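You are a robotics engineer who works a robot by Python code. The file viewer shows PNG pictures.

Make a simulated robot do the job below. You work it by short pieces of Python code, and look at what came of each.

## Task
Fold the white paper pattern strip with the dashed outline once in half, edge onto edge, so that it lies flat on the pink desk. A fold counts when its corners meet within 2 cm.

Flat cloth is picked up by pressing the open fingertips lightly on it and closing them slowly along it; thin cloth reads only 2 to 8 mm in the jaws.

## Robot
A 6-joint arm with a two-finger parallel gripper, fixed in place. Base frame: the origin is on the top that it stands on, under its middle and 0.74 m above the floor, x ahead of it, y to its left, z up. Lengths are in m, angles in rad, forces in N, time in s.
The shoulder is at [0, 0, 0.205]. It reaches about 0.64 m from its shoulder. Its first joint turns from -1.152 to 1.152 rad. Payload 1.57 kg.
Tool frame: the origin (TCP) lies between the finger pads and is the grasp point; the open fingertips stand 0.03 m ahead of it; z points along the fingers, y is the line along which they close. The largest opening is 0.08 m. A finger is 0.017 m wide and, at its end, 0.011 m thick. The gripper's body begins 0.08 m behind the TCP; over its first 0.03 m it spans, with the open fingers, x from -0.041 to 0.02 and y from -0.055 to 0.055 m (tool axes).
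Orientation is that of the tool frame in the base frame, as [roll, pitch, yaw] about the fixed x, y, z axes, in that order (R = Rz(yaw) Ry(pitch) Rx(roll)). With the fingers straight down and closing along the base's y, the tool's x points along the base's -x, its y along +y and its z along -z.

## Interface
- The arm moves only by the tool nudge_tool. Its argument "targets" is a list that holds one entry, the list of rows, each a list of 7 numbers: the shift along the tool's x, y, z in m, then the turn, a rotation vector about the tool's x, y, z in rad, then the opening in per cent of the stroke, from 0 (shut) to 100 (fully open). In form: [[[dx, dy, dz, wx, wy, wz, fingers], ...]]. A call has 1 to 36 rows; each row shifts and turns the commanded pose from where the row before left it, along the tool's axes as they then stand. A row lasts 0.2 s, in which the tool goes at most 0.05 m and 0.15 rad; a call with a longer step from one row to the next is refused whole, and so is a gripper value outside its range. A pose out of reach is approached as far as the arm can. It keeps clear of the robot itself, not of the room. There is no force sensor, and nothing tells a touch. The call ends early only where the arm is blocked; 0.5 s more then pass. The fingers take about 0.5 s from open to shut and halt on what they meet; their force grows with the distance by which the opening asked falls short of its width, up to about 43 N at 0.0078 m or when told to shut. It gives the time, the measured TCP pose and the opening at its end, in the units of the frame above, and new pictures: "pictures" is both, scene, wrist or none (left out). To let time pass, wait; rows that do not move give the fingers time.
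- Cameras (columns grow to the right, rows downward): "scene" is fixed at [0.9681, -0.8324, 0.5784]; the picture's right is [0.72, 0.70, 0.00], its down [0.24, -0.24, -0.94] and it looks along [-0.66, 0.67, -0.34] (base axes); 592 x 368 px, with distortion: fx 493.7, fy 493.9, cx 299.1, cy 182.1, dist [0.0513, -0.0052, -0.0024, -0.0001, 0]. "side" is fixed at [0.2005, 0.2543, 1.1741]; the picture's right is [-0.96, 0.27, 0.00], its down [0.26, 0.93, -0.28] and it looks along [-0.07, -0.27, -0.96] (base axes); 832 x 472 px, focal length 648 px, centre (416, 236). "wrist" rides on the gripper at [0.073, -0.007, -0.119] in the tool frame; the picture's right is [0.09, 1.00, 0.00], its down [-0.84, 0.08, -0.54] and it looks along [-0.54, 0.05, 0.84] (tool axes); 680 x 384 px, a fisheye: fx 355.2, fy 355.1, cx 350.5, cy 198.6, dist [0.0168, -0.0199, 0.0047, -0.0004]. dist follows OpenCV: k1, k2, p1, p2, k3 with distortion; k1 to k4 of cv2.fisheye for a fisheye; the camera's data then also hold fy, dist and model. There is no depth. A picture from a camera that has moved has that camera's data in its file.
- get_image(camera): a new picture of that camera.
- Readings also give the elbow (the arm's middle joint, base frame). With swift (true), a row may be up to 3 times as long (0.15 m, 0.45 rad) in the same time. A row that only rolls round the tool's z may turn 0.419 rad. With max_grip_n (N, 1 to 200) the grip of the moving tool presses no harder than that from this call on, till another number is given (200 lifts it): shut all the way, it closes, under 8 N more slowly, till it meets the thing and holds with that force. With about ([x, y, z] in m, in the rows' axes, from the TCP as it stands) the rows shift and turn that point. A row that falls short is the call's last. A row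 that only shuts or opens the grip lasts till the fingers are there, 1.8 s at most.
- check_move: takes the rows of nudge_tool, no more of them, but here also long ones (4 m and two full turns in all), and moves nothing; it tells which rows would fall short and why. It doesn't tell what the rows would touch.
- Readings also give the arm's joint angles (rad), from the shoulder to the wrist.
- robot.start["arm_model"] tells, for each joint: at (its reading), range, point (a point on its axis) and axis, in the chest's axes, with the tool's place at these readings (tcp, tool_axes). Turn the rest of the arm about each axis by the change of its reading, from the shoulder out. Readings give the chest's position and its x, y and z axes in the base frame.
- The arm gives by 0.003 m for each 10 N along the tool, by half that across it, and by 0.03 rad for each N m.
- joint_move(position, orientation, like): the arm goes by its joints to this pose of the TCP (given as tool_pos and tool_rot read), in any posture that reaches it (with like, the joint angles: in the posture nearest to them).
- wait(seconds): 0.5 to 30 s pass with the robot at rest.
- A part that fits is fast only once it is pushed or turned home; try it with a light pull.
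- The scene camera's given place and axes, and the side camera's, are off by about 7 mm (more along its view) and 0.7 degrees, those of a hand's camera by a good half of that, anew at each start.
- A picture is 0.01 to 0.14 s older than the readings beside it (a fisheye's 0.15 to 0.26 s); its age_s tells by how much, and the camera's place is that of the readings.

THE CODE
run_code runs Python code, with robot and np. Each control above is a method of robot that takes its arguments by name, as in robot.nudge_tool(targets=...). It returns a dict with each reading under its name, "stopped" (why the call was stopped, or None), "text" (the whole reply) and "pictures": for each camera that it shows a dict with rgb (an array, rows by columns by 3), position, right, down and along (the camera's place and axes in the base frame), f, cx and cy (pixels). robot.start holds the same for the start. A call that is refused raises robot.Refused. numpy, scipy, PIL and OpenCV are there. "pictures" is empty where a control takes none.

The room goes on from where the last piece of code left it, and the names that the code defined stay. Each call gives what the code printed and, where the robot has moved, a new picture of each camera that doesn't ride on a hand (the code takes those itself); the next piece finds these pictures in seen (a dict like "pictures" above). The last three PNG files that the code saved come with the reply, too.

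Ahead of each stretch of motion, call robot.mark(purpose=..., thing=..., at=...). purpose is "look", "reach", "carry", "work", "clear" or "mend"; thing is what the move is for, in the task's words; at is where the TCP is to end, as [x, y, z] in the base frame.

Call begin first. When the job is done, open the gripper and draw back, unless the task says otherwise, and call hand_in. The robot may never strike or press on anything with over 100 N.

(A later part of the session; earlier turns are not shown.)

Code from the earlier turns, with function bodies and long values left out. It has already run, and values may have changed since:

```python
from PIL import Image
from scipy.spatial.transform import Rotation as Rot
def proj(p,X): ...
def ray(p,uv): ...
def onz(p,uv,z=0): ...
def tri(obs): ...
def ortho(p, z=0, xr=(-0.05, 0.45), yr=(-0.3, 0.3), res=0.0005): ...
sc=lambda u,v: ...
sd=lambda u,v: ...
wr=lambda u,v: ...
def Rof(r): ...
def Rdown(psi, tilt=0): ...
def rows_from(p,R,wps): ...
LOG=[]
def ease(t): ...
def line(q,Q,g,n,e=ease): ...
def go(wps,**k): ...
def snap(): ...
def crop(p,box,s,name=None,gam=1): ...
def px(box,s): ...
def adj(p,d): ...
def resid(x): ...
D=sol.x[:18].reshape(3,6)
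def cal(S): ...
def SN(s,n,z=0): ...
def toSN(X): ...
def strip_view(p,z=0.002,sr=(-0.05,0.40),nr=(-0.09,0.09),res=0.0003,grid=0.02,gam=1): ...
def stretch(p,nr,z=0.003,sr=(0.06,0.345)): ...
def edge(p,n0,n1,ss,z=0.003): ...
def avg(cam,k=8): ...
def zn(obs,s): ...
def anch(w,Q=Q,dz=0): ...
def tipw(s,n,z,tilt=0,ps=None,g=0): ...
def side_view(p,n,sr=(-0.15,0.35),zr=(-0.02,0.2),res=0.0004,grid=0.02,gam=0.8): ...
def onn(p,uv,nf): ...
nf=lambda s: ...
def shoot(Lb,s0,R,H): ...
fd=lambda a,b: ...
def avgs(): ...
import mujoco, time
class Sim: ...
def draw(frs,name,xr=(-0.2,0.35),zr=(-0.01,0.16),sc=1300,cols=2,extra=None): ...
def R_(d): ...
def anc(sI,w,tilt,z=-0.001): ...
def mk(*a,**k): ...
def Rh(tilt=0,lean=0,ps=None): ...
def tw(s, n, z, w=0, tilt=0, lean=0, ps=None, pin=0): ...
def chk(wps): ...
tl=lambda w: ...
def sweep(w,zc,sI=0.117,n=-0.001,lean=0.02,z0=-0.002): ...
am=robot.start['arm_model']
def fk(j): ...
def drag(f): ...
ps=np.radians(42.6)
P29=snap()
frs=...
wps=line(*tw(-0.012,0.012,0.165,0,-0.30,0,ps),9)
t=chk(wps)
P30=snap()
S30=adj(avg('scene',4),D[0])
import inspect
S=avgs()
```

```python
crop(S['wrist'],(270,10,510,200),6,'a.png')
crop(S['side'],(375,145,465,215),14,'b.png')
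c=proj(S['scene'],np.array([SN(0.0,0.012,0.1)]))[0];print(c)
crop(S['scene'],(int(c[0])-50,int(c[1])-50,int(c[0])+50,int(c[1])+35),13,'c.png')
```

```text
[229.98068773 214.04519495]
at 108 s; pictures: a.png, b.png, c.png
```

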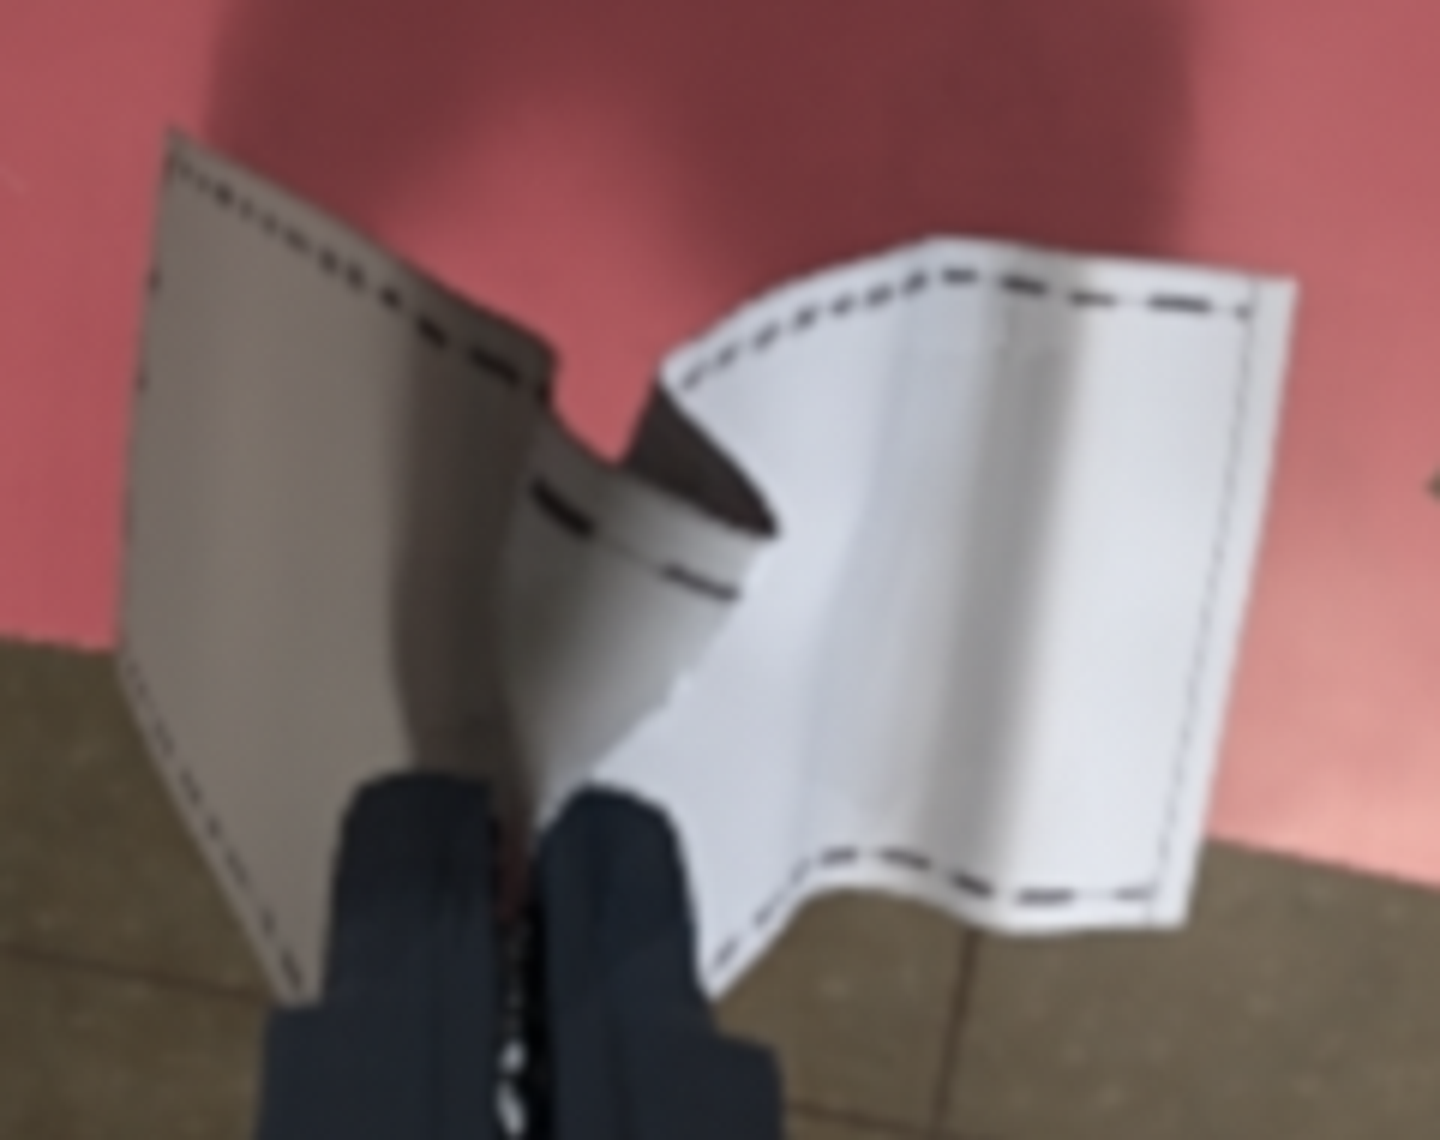

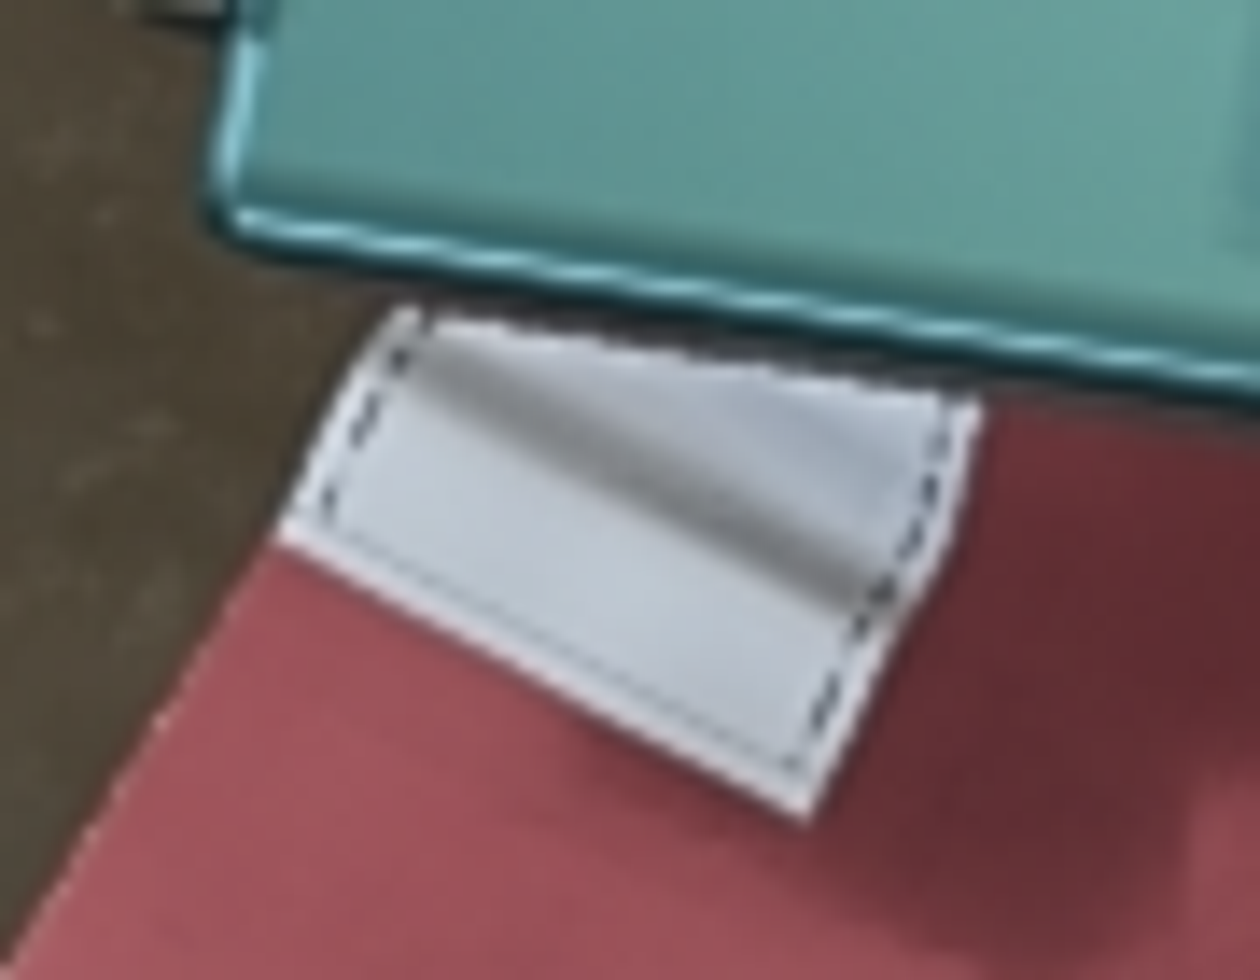

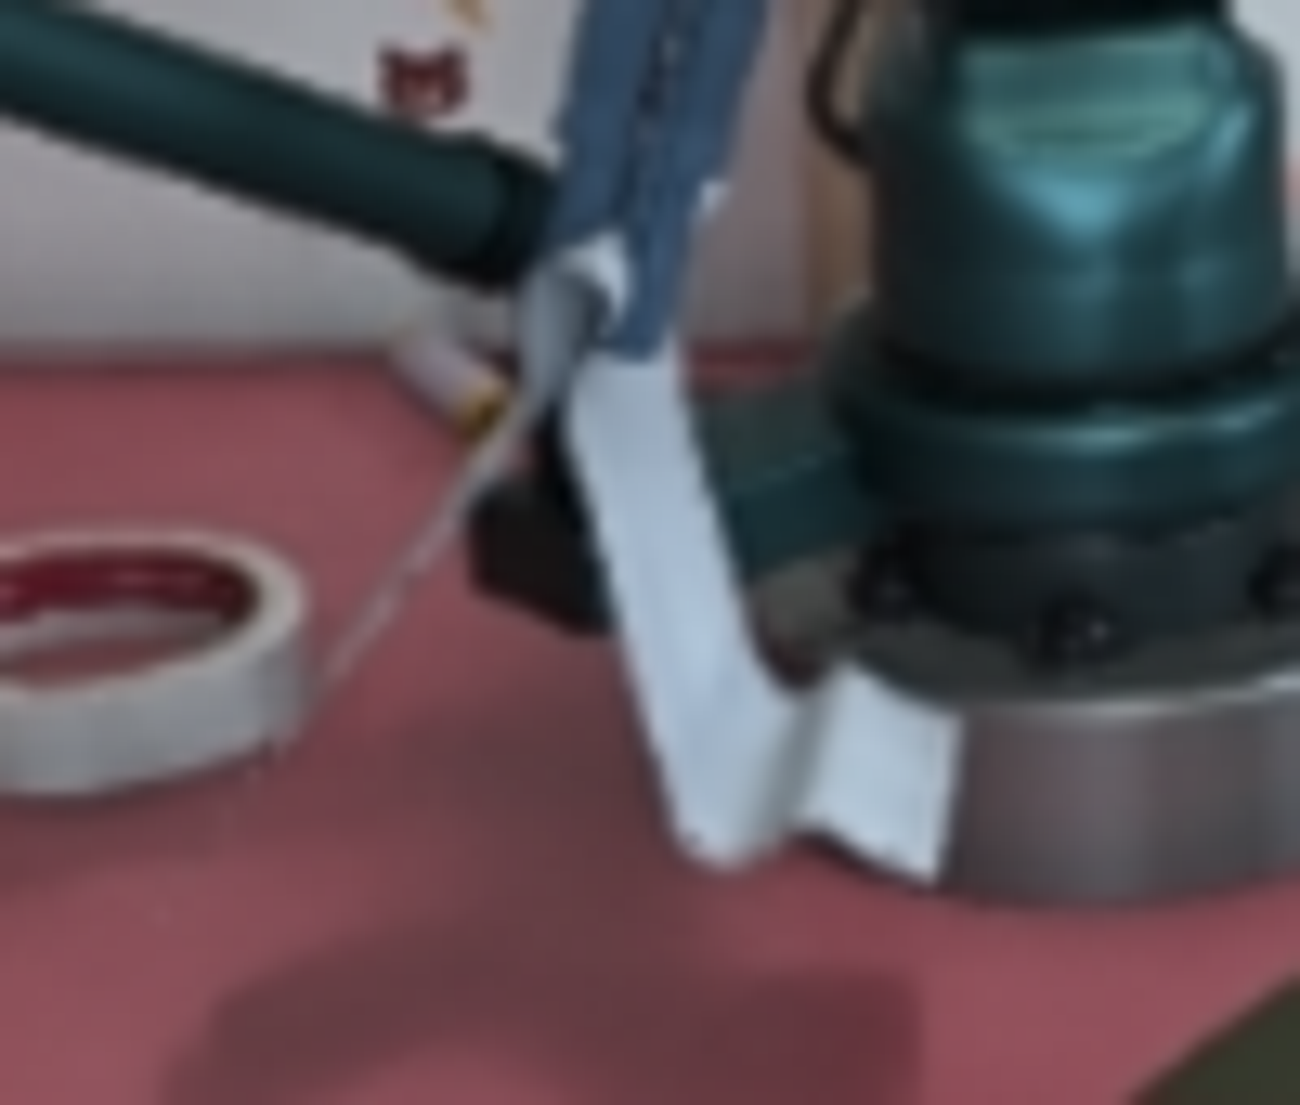

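```python
W=px((270,10,510,200),6);Sd=px((375,145,465,215),14);Sc=px((179,164,279,249),13)
F={'in end':[(S['wrist'],W(1297,278)),(S['scene'],Sc(962,715)),(S['side'],Sd(806,826))],
'out end':[(S['wrist'],W(1186,925)),(S['scene'],Sc(936,882)),(S['side'],Sd(275,535))],
'in mtn':[(S['wrist'],W(1095,258)),(S['scene'],Sc(845,662)),(S['side'],Sd(890,625))],
'out mtn':[(S['wrist'],W(1000,933)),(S['scene'],Sc(805,830)),(S['side'],Sd(365,345))],
'A in':[(S['wrist'],W(168,125)),(S['scene'],Sc(265,770))],
}
for k,o in F.items():
    X,e=tri(o);print(k,(toSN(X)*1000).round(1),np.round(np.array(e)*1000,1))
for nm,n0,pts in (('inner',-0.026,[(962,715),(845,662),(795,692),(765,670),(735,585),(700,470),(672,370)]),('outer',0.050,[(936,882),(805,830),(735,866),(680,850),(640,700),(600,540),(570,410),(590,350),(612,300),(565,262),(525,330),(520,400),(470,490),(400,590),(320,690),(250,785),(212,838)])):
    P_=np.array([onn(S['scene'],Sc(*q),lambda s:n0-0.04*s) for q in pts])*1000
    print(nm);d=np.diff(P_[:,[0,2]],axis=0)
    for a,b in zip(P_,d): print(a.round(0),'len %.0f dir %.0f'%(np.hypot(*b),np.degrees(np.arctan2(b[1],b[0]))))
    print(P_[-1].round(0))
```

```text
in end [ 49.  -29.4  67.7] [1.9 0.7 1.7]
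out end [50.  49.  69.8] [1.5 1.  1. ]
in mtn [ 26.1 -28.3  80.7] [1.6 1.4 1.4]
out mtn [26.8 49.4 81.5] [0.7 1.  1.1]
A in [-87.1 -31.6  59.5] [1. 1.]
inner
[ 50. -28.  69.] len 25 dir 151
[ 28. -27.  81.] len 12 dir -149
[ 18. -27.  75.] len 7 dir 138
[ 12. -26.  80.] len 18 dir 104
[  8. -26.  98.] len 24 dir 102
[  3. -26. 122.] len 21 dir 101
[ -1. -26. 142.]
outer
[51. 48. 70.] len 26 dir 154
[28. 49. 81.] len 15 dir -153
[15. 49. 75.] len 10 dir 159
[ 5. 50. 78.] len 30 dir 100
[ -0.  50. 108.] len 32 dir 99
[ -5.  50. 139.] len 25 dir 98
[ -8.  50. 164.] len 12 dir 69
[ -4.  50. 175.] len 10 dir 64
[  0.  50. 185.] len 11 dir 136
[ -7.  50. 192.] len 15 dir -122
[-15.  51. 180.] len 13 dir -98
[-17.  51. 167.] len 19 dir -121
[-27.  51. 150.] len 23 dir -126
[-41.  52. 131.] len 24 dir -130
[-57.  52. 112.] len 23 dir -128
[-71.  53.  94.] len 13 dir -127
[-78.  53.  84.]
at 108 s; pictures: none, as the robot has not moved
```

```python
print(am['range'],LOG[-1]['joint angles'], Sim.N, Sim.a)
import time
def start(Lb,flip=False,mud=0.7):
    # flat strip centred at x=0, pinch the middle, lift, then give it the measured crinkle
    Sm=mk(-12*Sim.a,Lb=Lb,thy=1.0,mud=mud,hand=(0,0.01,0,0.052))
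    Sm.d.qpos[3+11]=-0.05;Sm.d.qpos[3+10]=0.025;Sm.d.qpos[3+12]=0.025
    Sm.move((0,0.0009,0,0.052),0.2,False);Sm.move((0,0.0009,0,-0.002),1.0,False);Sm.move((0,0.165,0,-0.002),1.0,False)
    r=Sm.m.qpos_spring[3:Sm.N+2]
    for k,v in {19:57,20:50,21:-55}.items():
        i=22-k if flip else k
        r[i]=np.radians(v);Sm.d.qpos[3+i]=np.radians(v)
    Sm.move((-0.012,0.165,-0.3,-0.002),1.0);return Sm
t0=time.time();frs=[]
for Lb in (0.07,0.085,0.11):
    Sm=start(Lb);print(Lb,Sm.rest());frs+=Sm.fr
print(time.time()-t0)
ex=np.array([(51,70),(28,81),(15,75),(5,78),(0,108),(-5,139),(-27,150),(-41,131),(-57,112),(-71,94),(-87,59.5)])/1000
draw(frs,'a.png',xr=(-0.15,0.12),zr=(-0.01,0.22),sc=1600,cols=3,extra=ex)
```

```text
[[-1.11701, 1.11701], [-1.46608, 2.05949], [0.0, 0.0], [0.03491, 2.56563], [-2.86234, 2.86234], [-2.00713, 2.00713], [-3.00197, 3.00197]] [0.59, -0.208, 0.0, 2.133, -0.302, 1.304, 0.33] 24 0.013916666666666667
0.07 [  0   0   0   0   0   0   0   0   0   0   0   0   0   0   0   0   0   0
   0  57  50 -55   0]
0.085 [  0   0   0   0   0   0   0   0   0   0   0   0   0   0   0   0   0   0
   0  57  50 -55   0]
0.11 [  0   0   0   0   0   0   0   0   0   0   0   0   0   0   0   0   0   0
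   0  57  50 -55   0]
10.72341775894165
at 108 s; pictures: a.png
```

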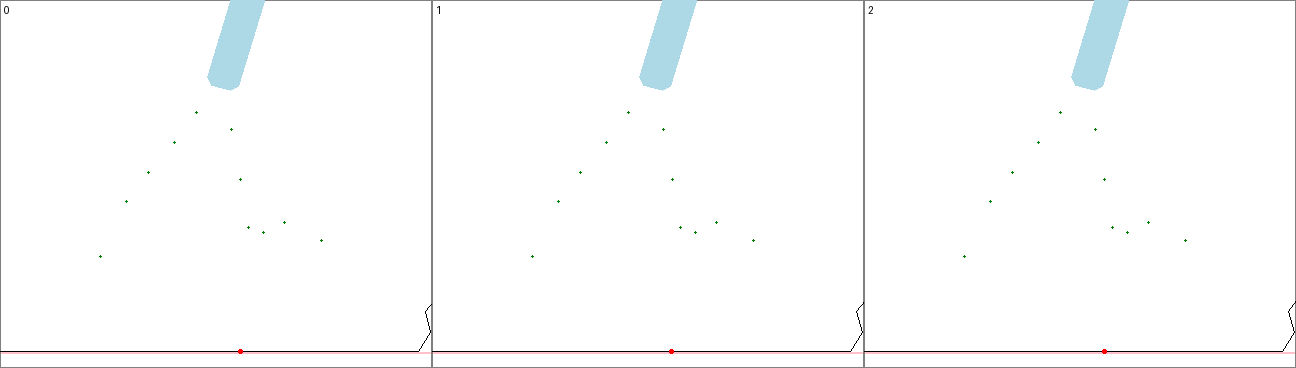

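```python
def start(Lb,flip=False,mud=0.7,base=30,apex=-115,cr={19:57,20:50,21:-55},h=(-0.012,0.165,-0.3),dep=0.025):
    rest=R_({9:base,13:base,11:apex})
    for k,v in cr.items(): rest[22-k if flip else k]=np.radians(v)
    Sm=mk(0,rest=rest,Lb=Lb,thy=1.0,mud=mud,hand=(*h,0.004))
    a=Sm.a;ang=rest.copy();ang[11]=np.radians(-170);ang[10]=ang[12]=np.radians(-5)
    th=np.r_[0,np.cumsum(ang)];th+=np.pi/2+h[2]-th[10]
    pts=np.vstack([[0,0],np.cumsum(a*np.c_[np.cos(th),np.sin(th)],0)])
    tgt=np.array(h[:2])+dep*np.array([-np.sin(h[2]),np.cos(h[2])]);p0=tgt-pts[12]
    Sm.d.qpos[0]=p0[0];Sm.d.qpos[1]=p0[1]-0.0005;Sm.d.qpos[2]=th[0];Sm.d.qpos[3:Sm.N+2]=ang
    mujoco.mj_forward(Sm.m,Sm.d)
    Sm.move((*h,0.0015),0.03,False);Sm.move((*h,0.0015),1.0);return Sm
frs=[]
for Lb,b in ((0.07,45),(0.085,35),(0.11,30)):
    Sm=start(Lb,base=b);print(Lb,Sm.rest());frs+=Sm.fr
draw(frs,'a.png',xr=(-0.15,0.12),zr=(-0.01,0.22),sc=1600,cols=3,extra=ex)
```

```text
0.07 [   0    0    0    0    0    0    0    0    0   45    0 -119    0   45
    0    0    0    0    0   57   50  -55    0]
0.085 [   0    0    0    0    0    0    0    0    0   35    0 -119    0   35
    0    0    0    0    0   57   50  -55    0]
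0.11 [   0    0    0    0    0    0    0    0    0   30    0 -119    0   30
    0    0    0    0    0   57   50  -55    0]
at 108 s; pictures: a.png
```

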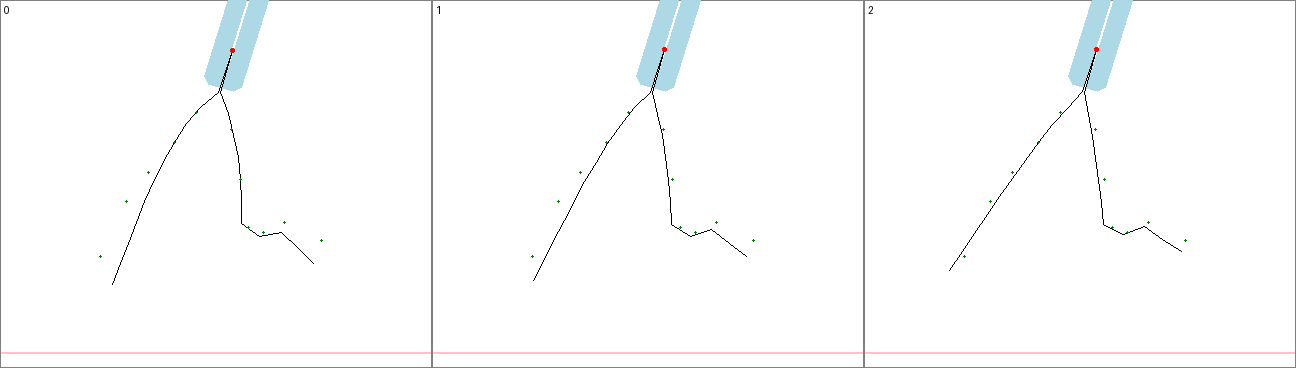

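```python
crop(S['scene'],(0,0,592,368),2,'a.png')
# boom: planes from side and wrist views
def plane(p,a,b):
    n_=np.cross(ray(p,a),ray(p,b));n_/=np.linalg.norm(n_);return n_,n_@p['position']
n1,d1=plane(S['side'],(882/2,0),(962/2,272/2));n2,d2=plane(S['wrist'],(465/2,0),(60/2,560/2))
dr=np.cross(n1,n2);dr/=np.linalg.norm(dr)*np.sign(dr[2])
for z in (0.1,0.15,0.2,0.25,0.3,0.35,0.4):
    X=np.linalg.solve(np.array([n1,n2,[0,0,1]]),[d1,d2,z]);print(z,toSN(X).round(3),proj(S['scene'],X[None])[0].round())
PS=np.radians(42.6)
def tw2(s,n,z,w=0,tilt=0,lean=0,pin=0,roll=-np.pi):
    p,Q,g=tw(s,n,z,w,tilt,lean,PS,pin);return (p,Q@Rot.from_rotvec([0,0,roll]).as_matrix(),g)
for sg in (-1,1):
    wps=[tw2(-0.012,0.012,0.165,0,-0.3,roll=sg*np.pi*t) for t in np.arange(1,5)/4]
    print(sg,chk(wps))
```

```text
0.1 [ 0.033 -0.167  0.1  ] [250. 188.]
0.15 [-0.021 -0.103  0.15 ] [226. 179.]
0.2 [-0.074 -0.038  0.2  ] [199. 169.]
0.25 [-0.128  0.027  0.25 ] [168. 157.]
0.3 [-0.181  0.092  0.3  ] [133. 144.]
0.35 [-0.235  0.157  0.35 ] [ 91. 129.]
0.4 [-0.288  0.222  0.4  ] [ 41. 110.]
-1 every row is in reach
1 would fall short: row 4 (row 4: joint 6 at its end (1 is at the shoulder); short by 0.001 m and 0.436 rad; another posture of the arm reaches the last pose)
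at 108 s; pictures: scene, side, a.png
```

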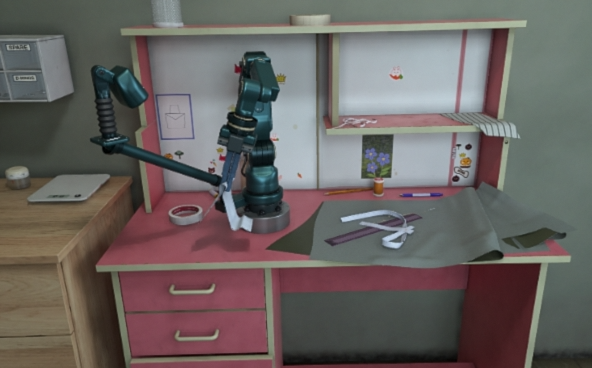

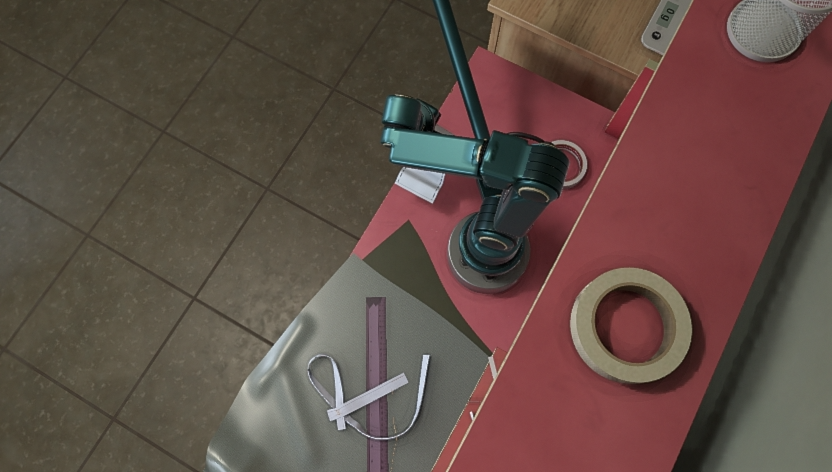

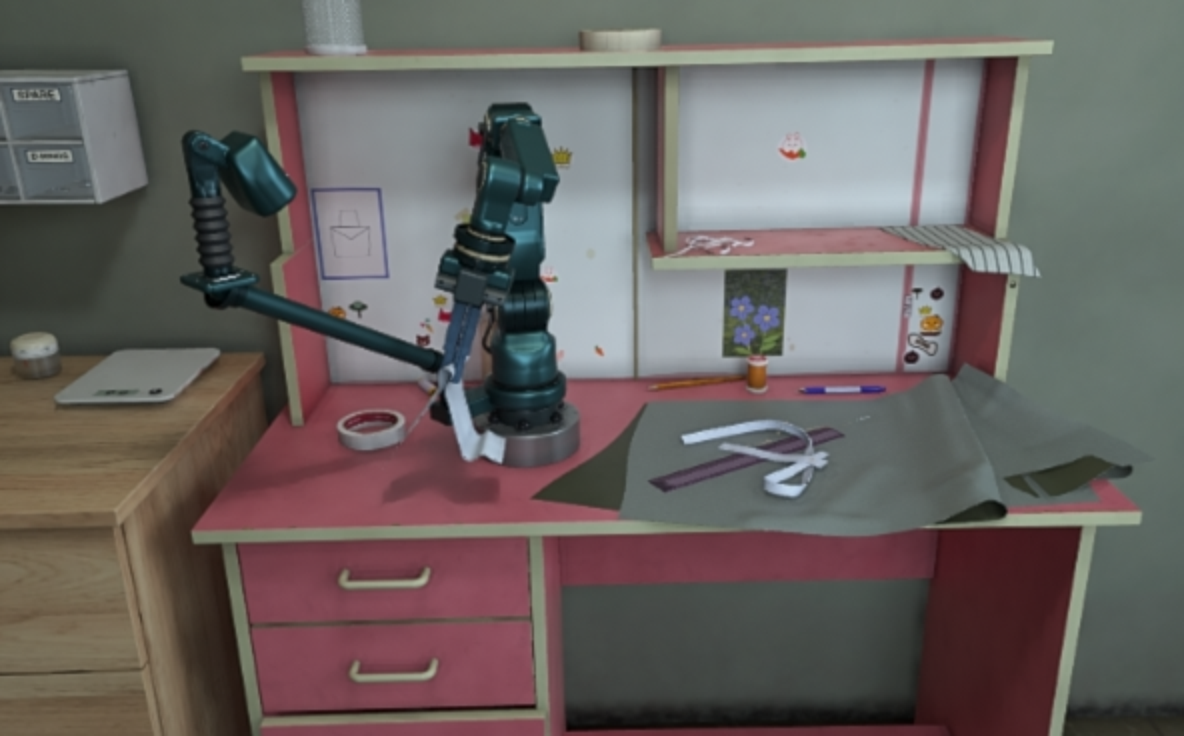

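```python
def hp(s,z,t,w,pin=0):
    # hand state from tip centre or inner tip edge of a finger
    return (s-pin*w/2*np.cos(t),z-pin*w/2*np.sin(t),t,w)
def lay(Lb,mud):
    Sm=start(Lb,flip=True,mud=mud,base=32,h=(-0.02,0.16,-0.55))
    for s_,z_,t_ in ((-0.015,0.13,-0.75),(0.015,0.08,-0.75),(0.035,0.035,-0.62),(0.043,0.006,-0.45)):
        Sm.move((s_,z_,t_,0.0015),0.6)
    Sm.move(hp(0.042,0.005,-0.22,0.010,-1),0.4)
    Sm.move(hp(0.042,0.003,0,0.036,-1),0.6)
    Sm.move(hp(0.042,0.018,0,0.036,-1),0.4,False)
    Sm.move(hp(0.042,0.018,0,0.02,-1),0.4)
    Sm.move(hp(0.042,0.0021,0,0.02,-1),0.5)
    Sm.move(hp(0.042,0.03,0,0.02,-1),1.0)
    return Sm
for i,(Lb,mud) in enumerate(((0.075,0.7),(0.11,1.0))):
    Sm=lay(Lb,mud);print(Lb,Sm.rest());draw(Sm.fr,'ab'[i]+'.png',xr=(-0.17,0.14),zr=(-0.01,0.19),sc=1200,cols=4)
```

```text
0.075 [   0  -55   50   57    0    0    0    0    0   32    0 -119    0    4
    0    0    0    0    0    0    3    0    0]
0.11 [   0  -55   50   57    0    0    0    0    0   32    0 -119    0    6
    0    0    0    0    0    0    0    0    0]
at 108 s; pictures: a.png, b.png
```

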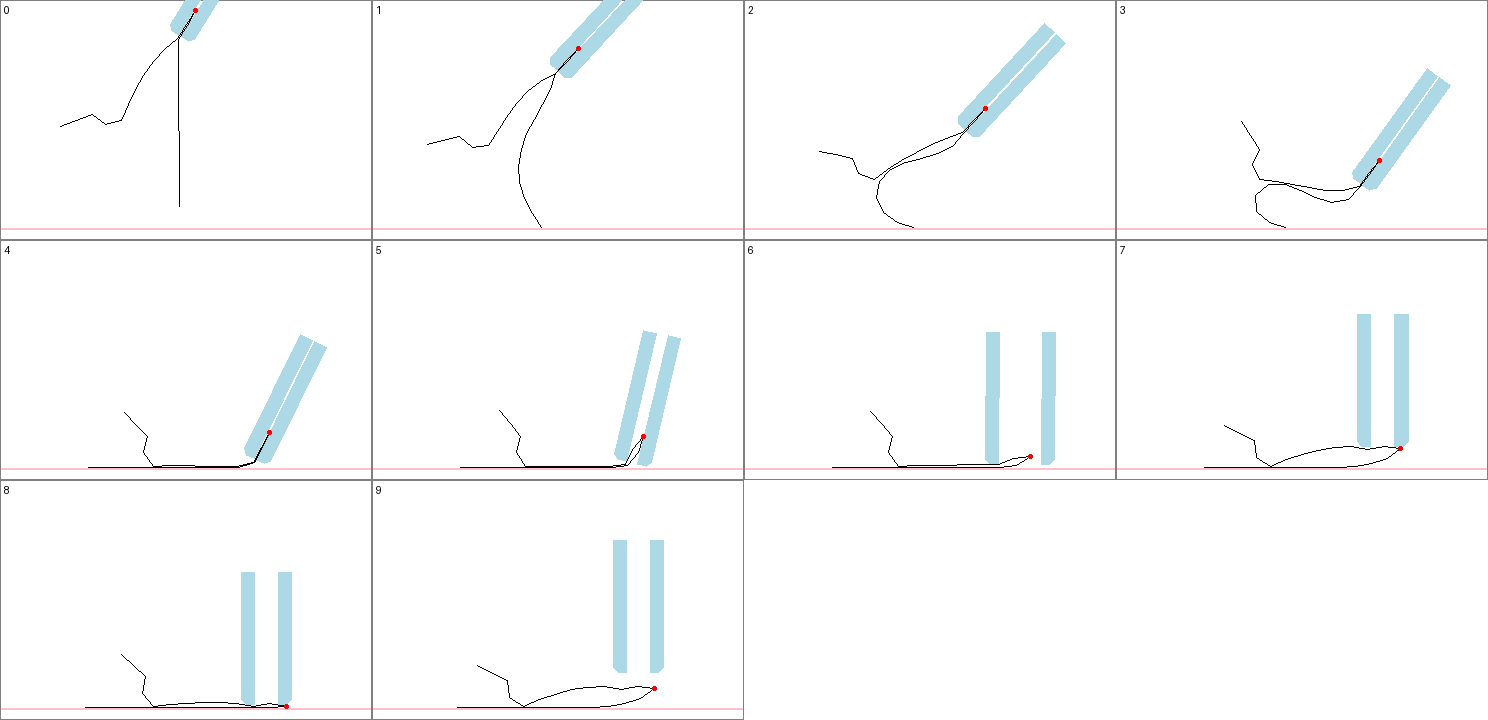

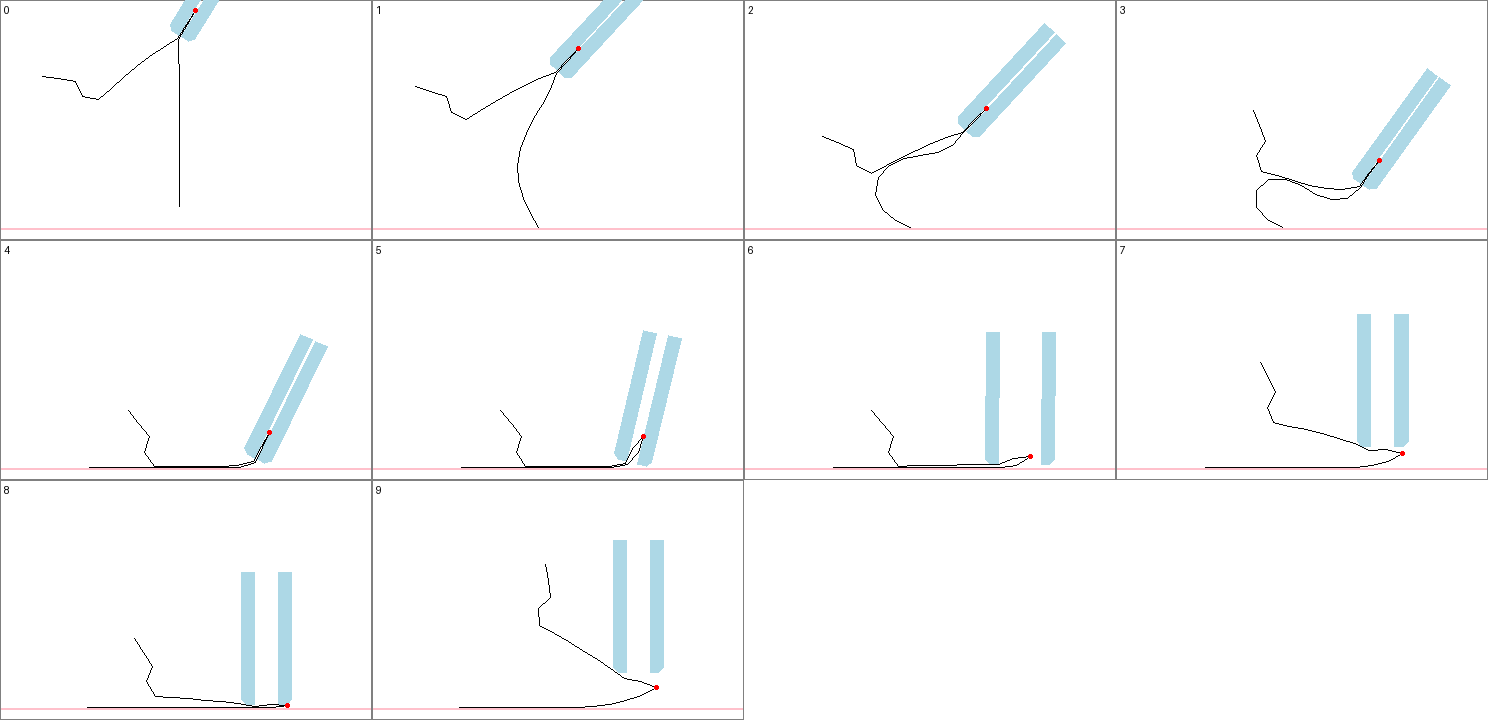

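```python
PATH=((-0.02,0.155,-0.85),(-0.012,0.138,-0.85),(0.025,0.118,-0.85),(0.055,0.085,-0.82),(0.058,0.045,-0.7),(0.046,0.018,-0.55),(0.043,0.006,-0.45))
def lay(Lb,mud,base=32):
    Sm=start(Lb,flip=True,mud=mud,base=base,h=(-0.02,0.165,-0.55));Sm.fr=[]
    for s_,z_,t_ in PATH: Sm.move((s_,z_,t_,0.0015),0.6)
    return Sm
fr=[]
for i,(Lb,mud) in enumerate(((0.075,1.0),(0.11,1.0))):
    Sm=lay(Lb,mud);print(Lb,Sm.rest());fr+=Sm.fr+Sm.fr[-1:]
draw(fr,'a.png',xr=(-0.17,0.14),zr=(-0.01,0.19),sc=1200,cols=4)
```

```text
0.075 [   0  -55   50   57    0    0    0    0    0   32    0 -119    0   46
 -110    0    0    0    0    0    0    0    0]
0.11 [   0  -55   50   57    0    0    0    0    0   32    0 -119    0   41
 -105    0    0    0    0    0    0    0    0]
at 108 s; pictures: a.png
```

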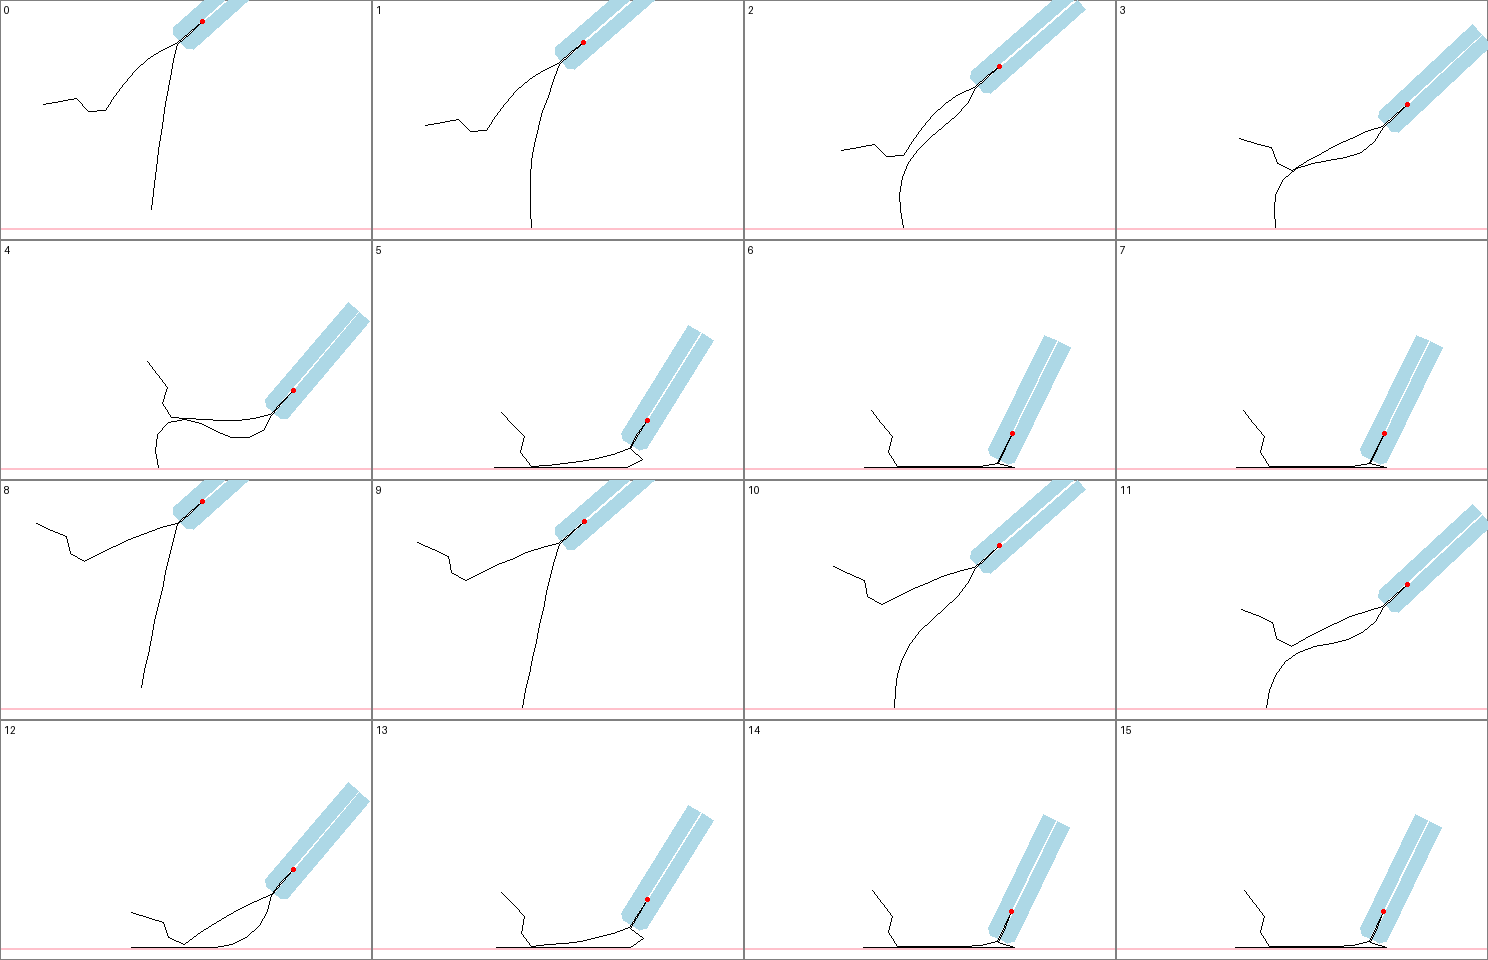

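```python
PATH=((-0.055,0.148,-1.05),(-0.052,0.128,-1.05),(-0.02,0.108,-1.0),(0.006,0.078,-0.92),(0.023,0.045,-0.78),(0.034,0.02,-0.6),(0.043,0.006,-0.45))
fr=[]
for i,(Lb,mud,b) in enumerate(((0.075,1.0,38),(0.11,1.0,22))):
    Sm=lay(Lb,mud,b);print(Lb,Sm.rest(),[round(f[0][-1][0],3) for f in Sm.fr]);fr+=Sm.fr+Sm.fr[-1:]
draw(fr,'a.png',xr=(-0.2,0.11),zr=(-0.01,0.19),sc=1200,cols=4)
NC=0.015
wps=[tw2(-0.012,0.02,0.165,0,-0.4,roll=-np.pi*t) for t in np.arange(1,5)/4]+[tw2(s_,NC,z_,0,t_) for s_,z_,t_ in PATH]+[tw2(0.042,NC,0.003,0.036,0,0,-1)]
print(chk(wps))
```

```text
0.075 [   0  -55   50   57    0    0    0    0    0   38    0 -119    0    6
    0    0    0    0    0    0    0    0    0] [np.float64(-0.084), np.float64(-0.079), np.float64(-0.079), np.float64(-0.079), np.float64(-0.1), np.float64(-0.1), np.float64(-0.097)]
0.11 [   0  -55   50   57    0    0    0    0    0   22    0 -119    0    8
    0    0    0    0    0    0    0    0    0] [np.float64(-0.124), np.float64(-0.123), np.float64(-0.112), np.float64(-0.11), np.float64(-0.104), np.float64(-0.101), np.float64(-0.097)]
would fall short: row 12 (row 12: joint 3 at its end (1 is at the shoulder); short by 0.003 m and 0.401 rad; another posture of the arm reaches the last pose)
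at 108 s; pictures: scene, side, a.png
```

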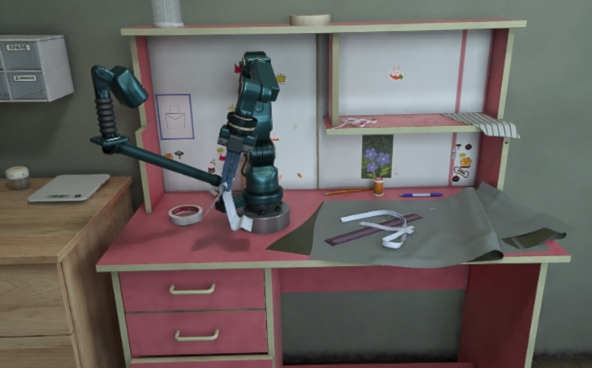

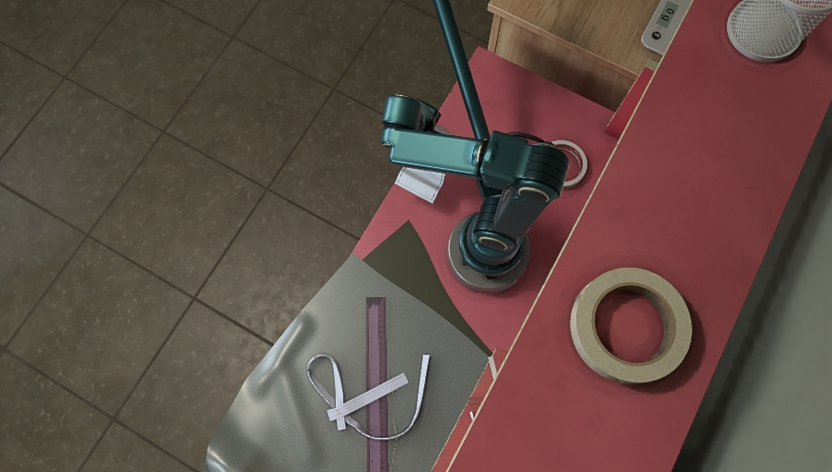

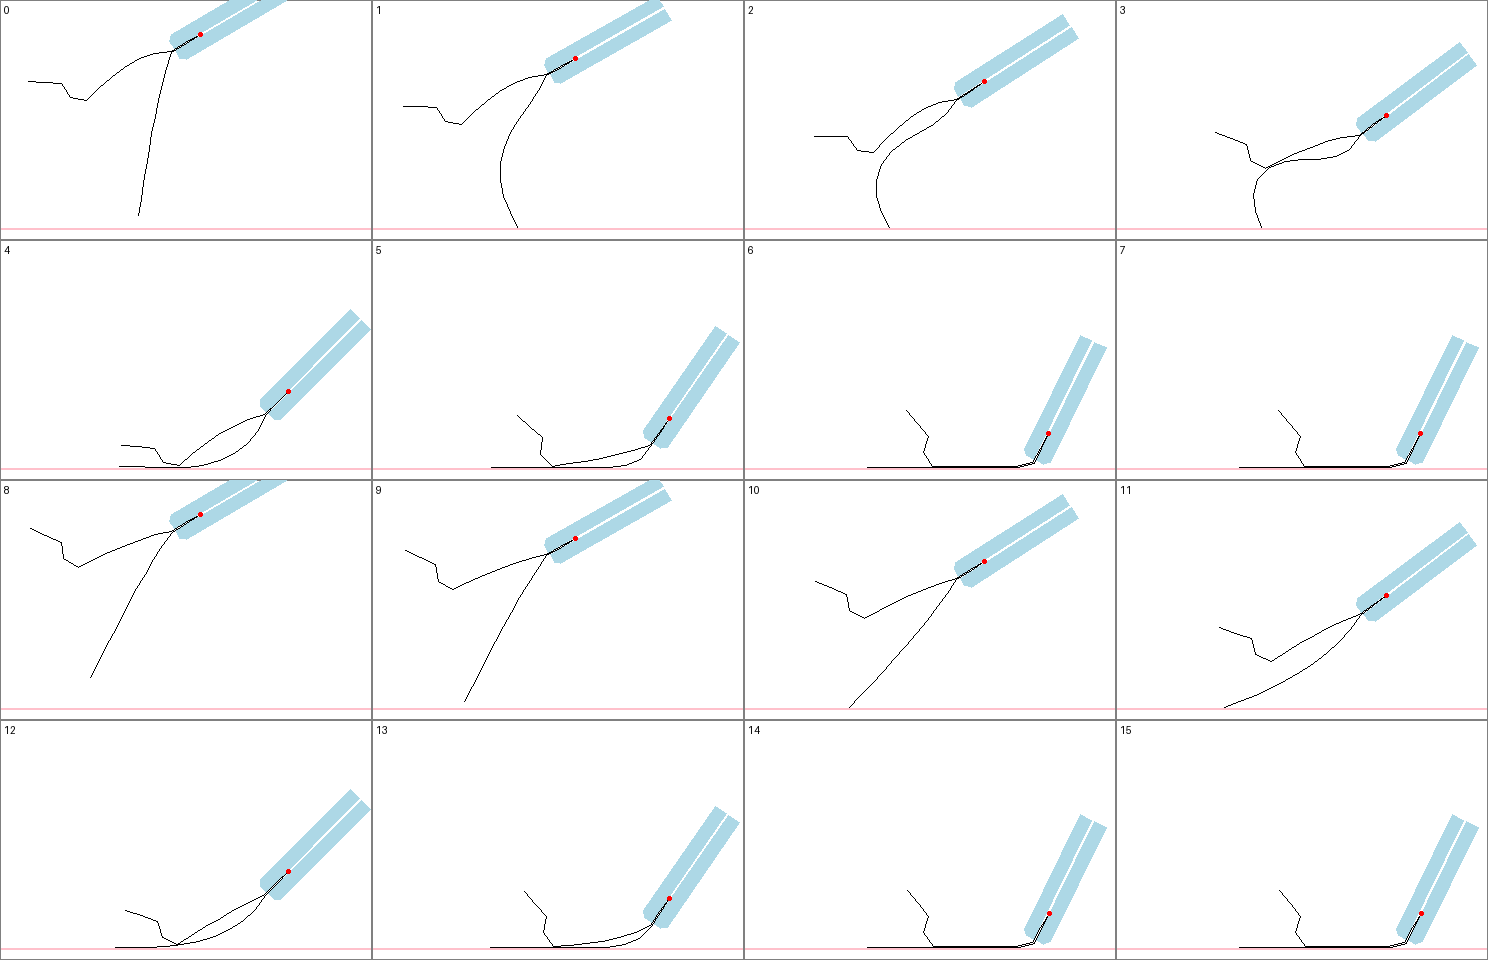

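```python
from scipy.optimize import least_squares
IDX=[0,1,3,4,5,6]
def ik(p,R,j0):
    def f(x):
        j=np.zeros(7);j[IDX]=x;q,Q=fk(j);return np.r_[(q-p)*5,Rot.from_matrix(R.T@Q).as_rotvec()]
    r=least_squares(f,np.array(j0)[IDX]);j=np.zeros(7);j[IDX]=r.x;return j,np.abs(r.fun).max()
def trace(wps,j=None):
    j=np.array(LOG[-1]['joint angles']) if j is None else j
    for p,R,g in wps:
        j,e=ik(p,R,j);print(toSN(p+R[:,2]*0.03).round(3),j[IDX].round(2),'%.0e'%e)
    return j
j=trace(wps)
```

```text
[-0.012  0.02   0.165] [ 0.49 -0.17  2.15 -0.39  1.31 -0.31] 1e-15
[-0.012  0.02   0.165] [ 0.49 -0.17  2.15 -0.39  1.31 -1.1 ] 3e-16
[-0.012  0.02   0.165] [ 0.49 -0.17  2.15 -0.39  1.31 -1.88] 3e-16
[-0.012  0.02   0.165] [ 0.49 -0.17  2.16 -0.39  1.31 -2.67] 4e-16
[-0.055  0.015  0.148] [ 0.18  0.21  2.49 -0.79  1.34 -1.93] 1e-12
[-0.052  0.015  0.128] [ 0.17  0.3   2.51 -0.8   1.27 -1.84] 1e-11
[-0.02   0.015  0.108] [ 0.06  0.38  2.44 -0.69  1.24 -1.82] 8e-09
[0.006 0.015 0.078] [ 0.    0.46  2.4  -0.63  1.14 -1.78] 1e-10
[0.023 0.015 0.045] [ 0.02  0.48  2.42 -0.63  0.96 -1.77] 4e-09
[0.034 0.015 0.02 ] [ 0.1   0.44  2.5  -0.66  0.75 -1.8 ] 6e-16
[0.043 0.015 0.006] [ 0.19  0.39  2.56 -0.69  0.58 -1.85] 2e-09
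[0.06  0.016 0.003] [ 0.59  0.24  2.54  0.    0.36 -2.9 ] 2e-13
at 108 s; pictures: none, as the robot has not moved
```

```python
def resample(f,vmax=0.03,wmax=0.135,ramp=3,M=400,nmin=0):
    ts=np.linspace(0,1,M);W_=[f(t) for t in ts]
    c=[max(np.linalg.norm(b[0]-a[0])/vmax,Rot.from_matrix(a[1].T@b[1]).magnitude()/wmax) for a,b in zip(W_,W_[1:])]
    c=np.r_[0,np.cumsum(np.array(c)+1e-9)];n=max(int(np.ceil(c[-1]))+ramp,nmin)
    v=np.minimum(1,np.minimum(np.arange(1,n+1),np.arange(n,0,-1))/(ramp+1));x=np.cumsum(v)/v.sum()*c[-1]
    return [f(t) for t in np.interp(x,c,ts)]
sm=lambda x:(lambda y:y*y*(3-2*y))(np.clip(x,0,1))
def f1(t):
    b=sm((t-0.55)/0.45)
    return tw2(-0.012-0.048*b,0.012+0.003*t+0.008*np.sin(np.pi*t),0.165-0.015*b,0,-0.3-0.75*b,roll=-np.pi*min(t/0.88,1))
wps=resample(f1);print(len(wps),chk(wps))
if 'every row' in chk(wps):
    robot.mark(purpose='carry',thing='lay the folded white paper pattern strip on the pink desk',at=[float(x) for x in wps[-1][0]])
    r=go(wps)
    S=avgs()
    Image.fromarray(side_view(S['scene'],0.015,sr=(-0.26,0.16),zr=(-0.02,0.26))).save('a.png')
    crop(S['wrist'],(0,0,680,384),2,'c.png')
```

```text
29 every row is in reach
stopped None t 114.4 pos [0.0527, -0.193, 0.164] cmd [ 0.0514 -0.1934  0.1649] rot [2.093, 0.005, -0.827] err [ 0.001 -0.002 -0.004] w 0.0018 j [0.206, 0.201, 0.0, 2.492, -0.808, 1.339, -1.944]
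at 114 s; pictures: scene, side, a.png, c.png
```

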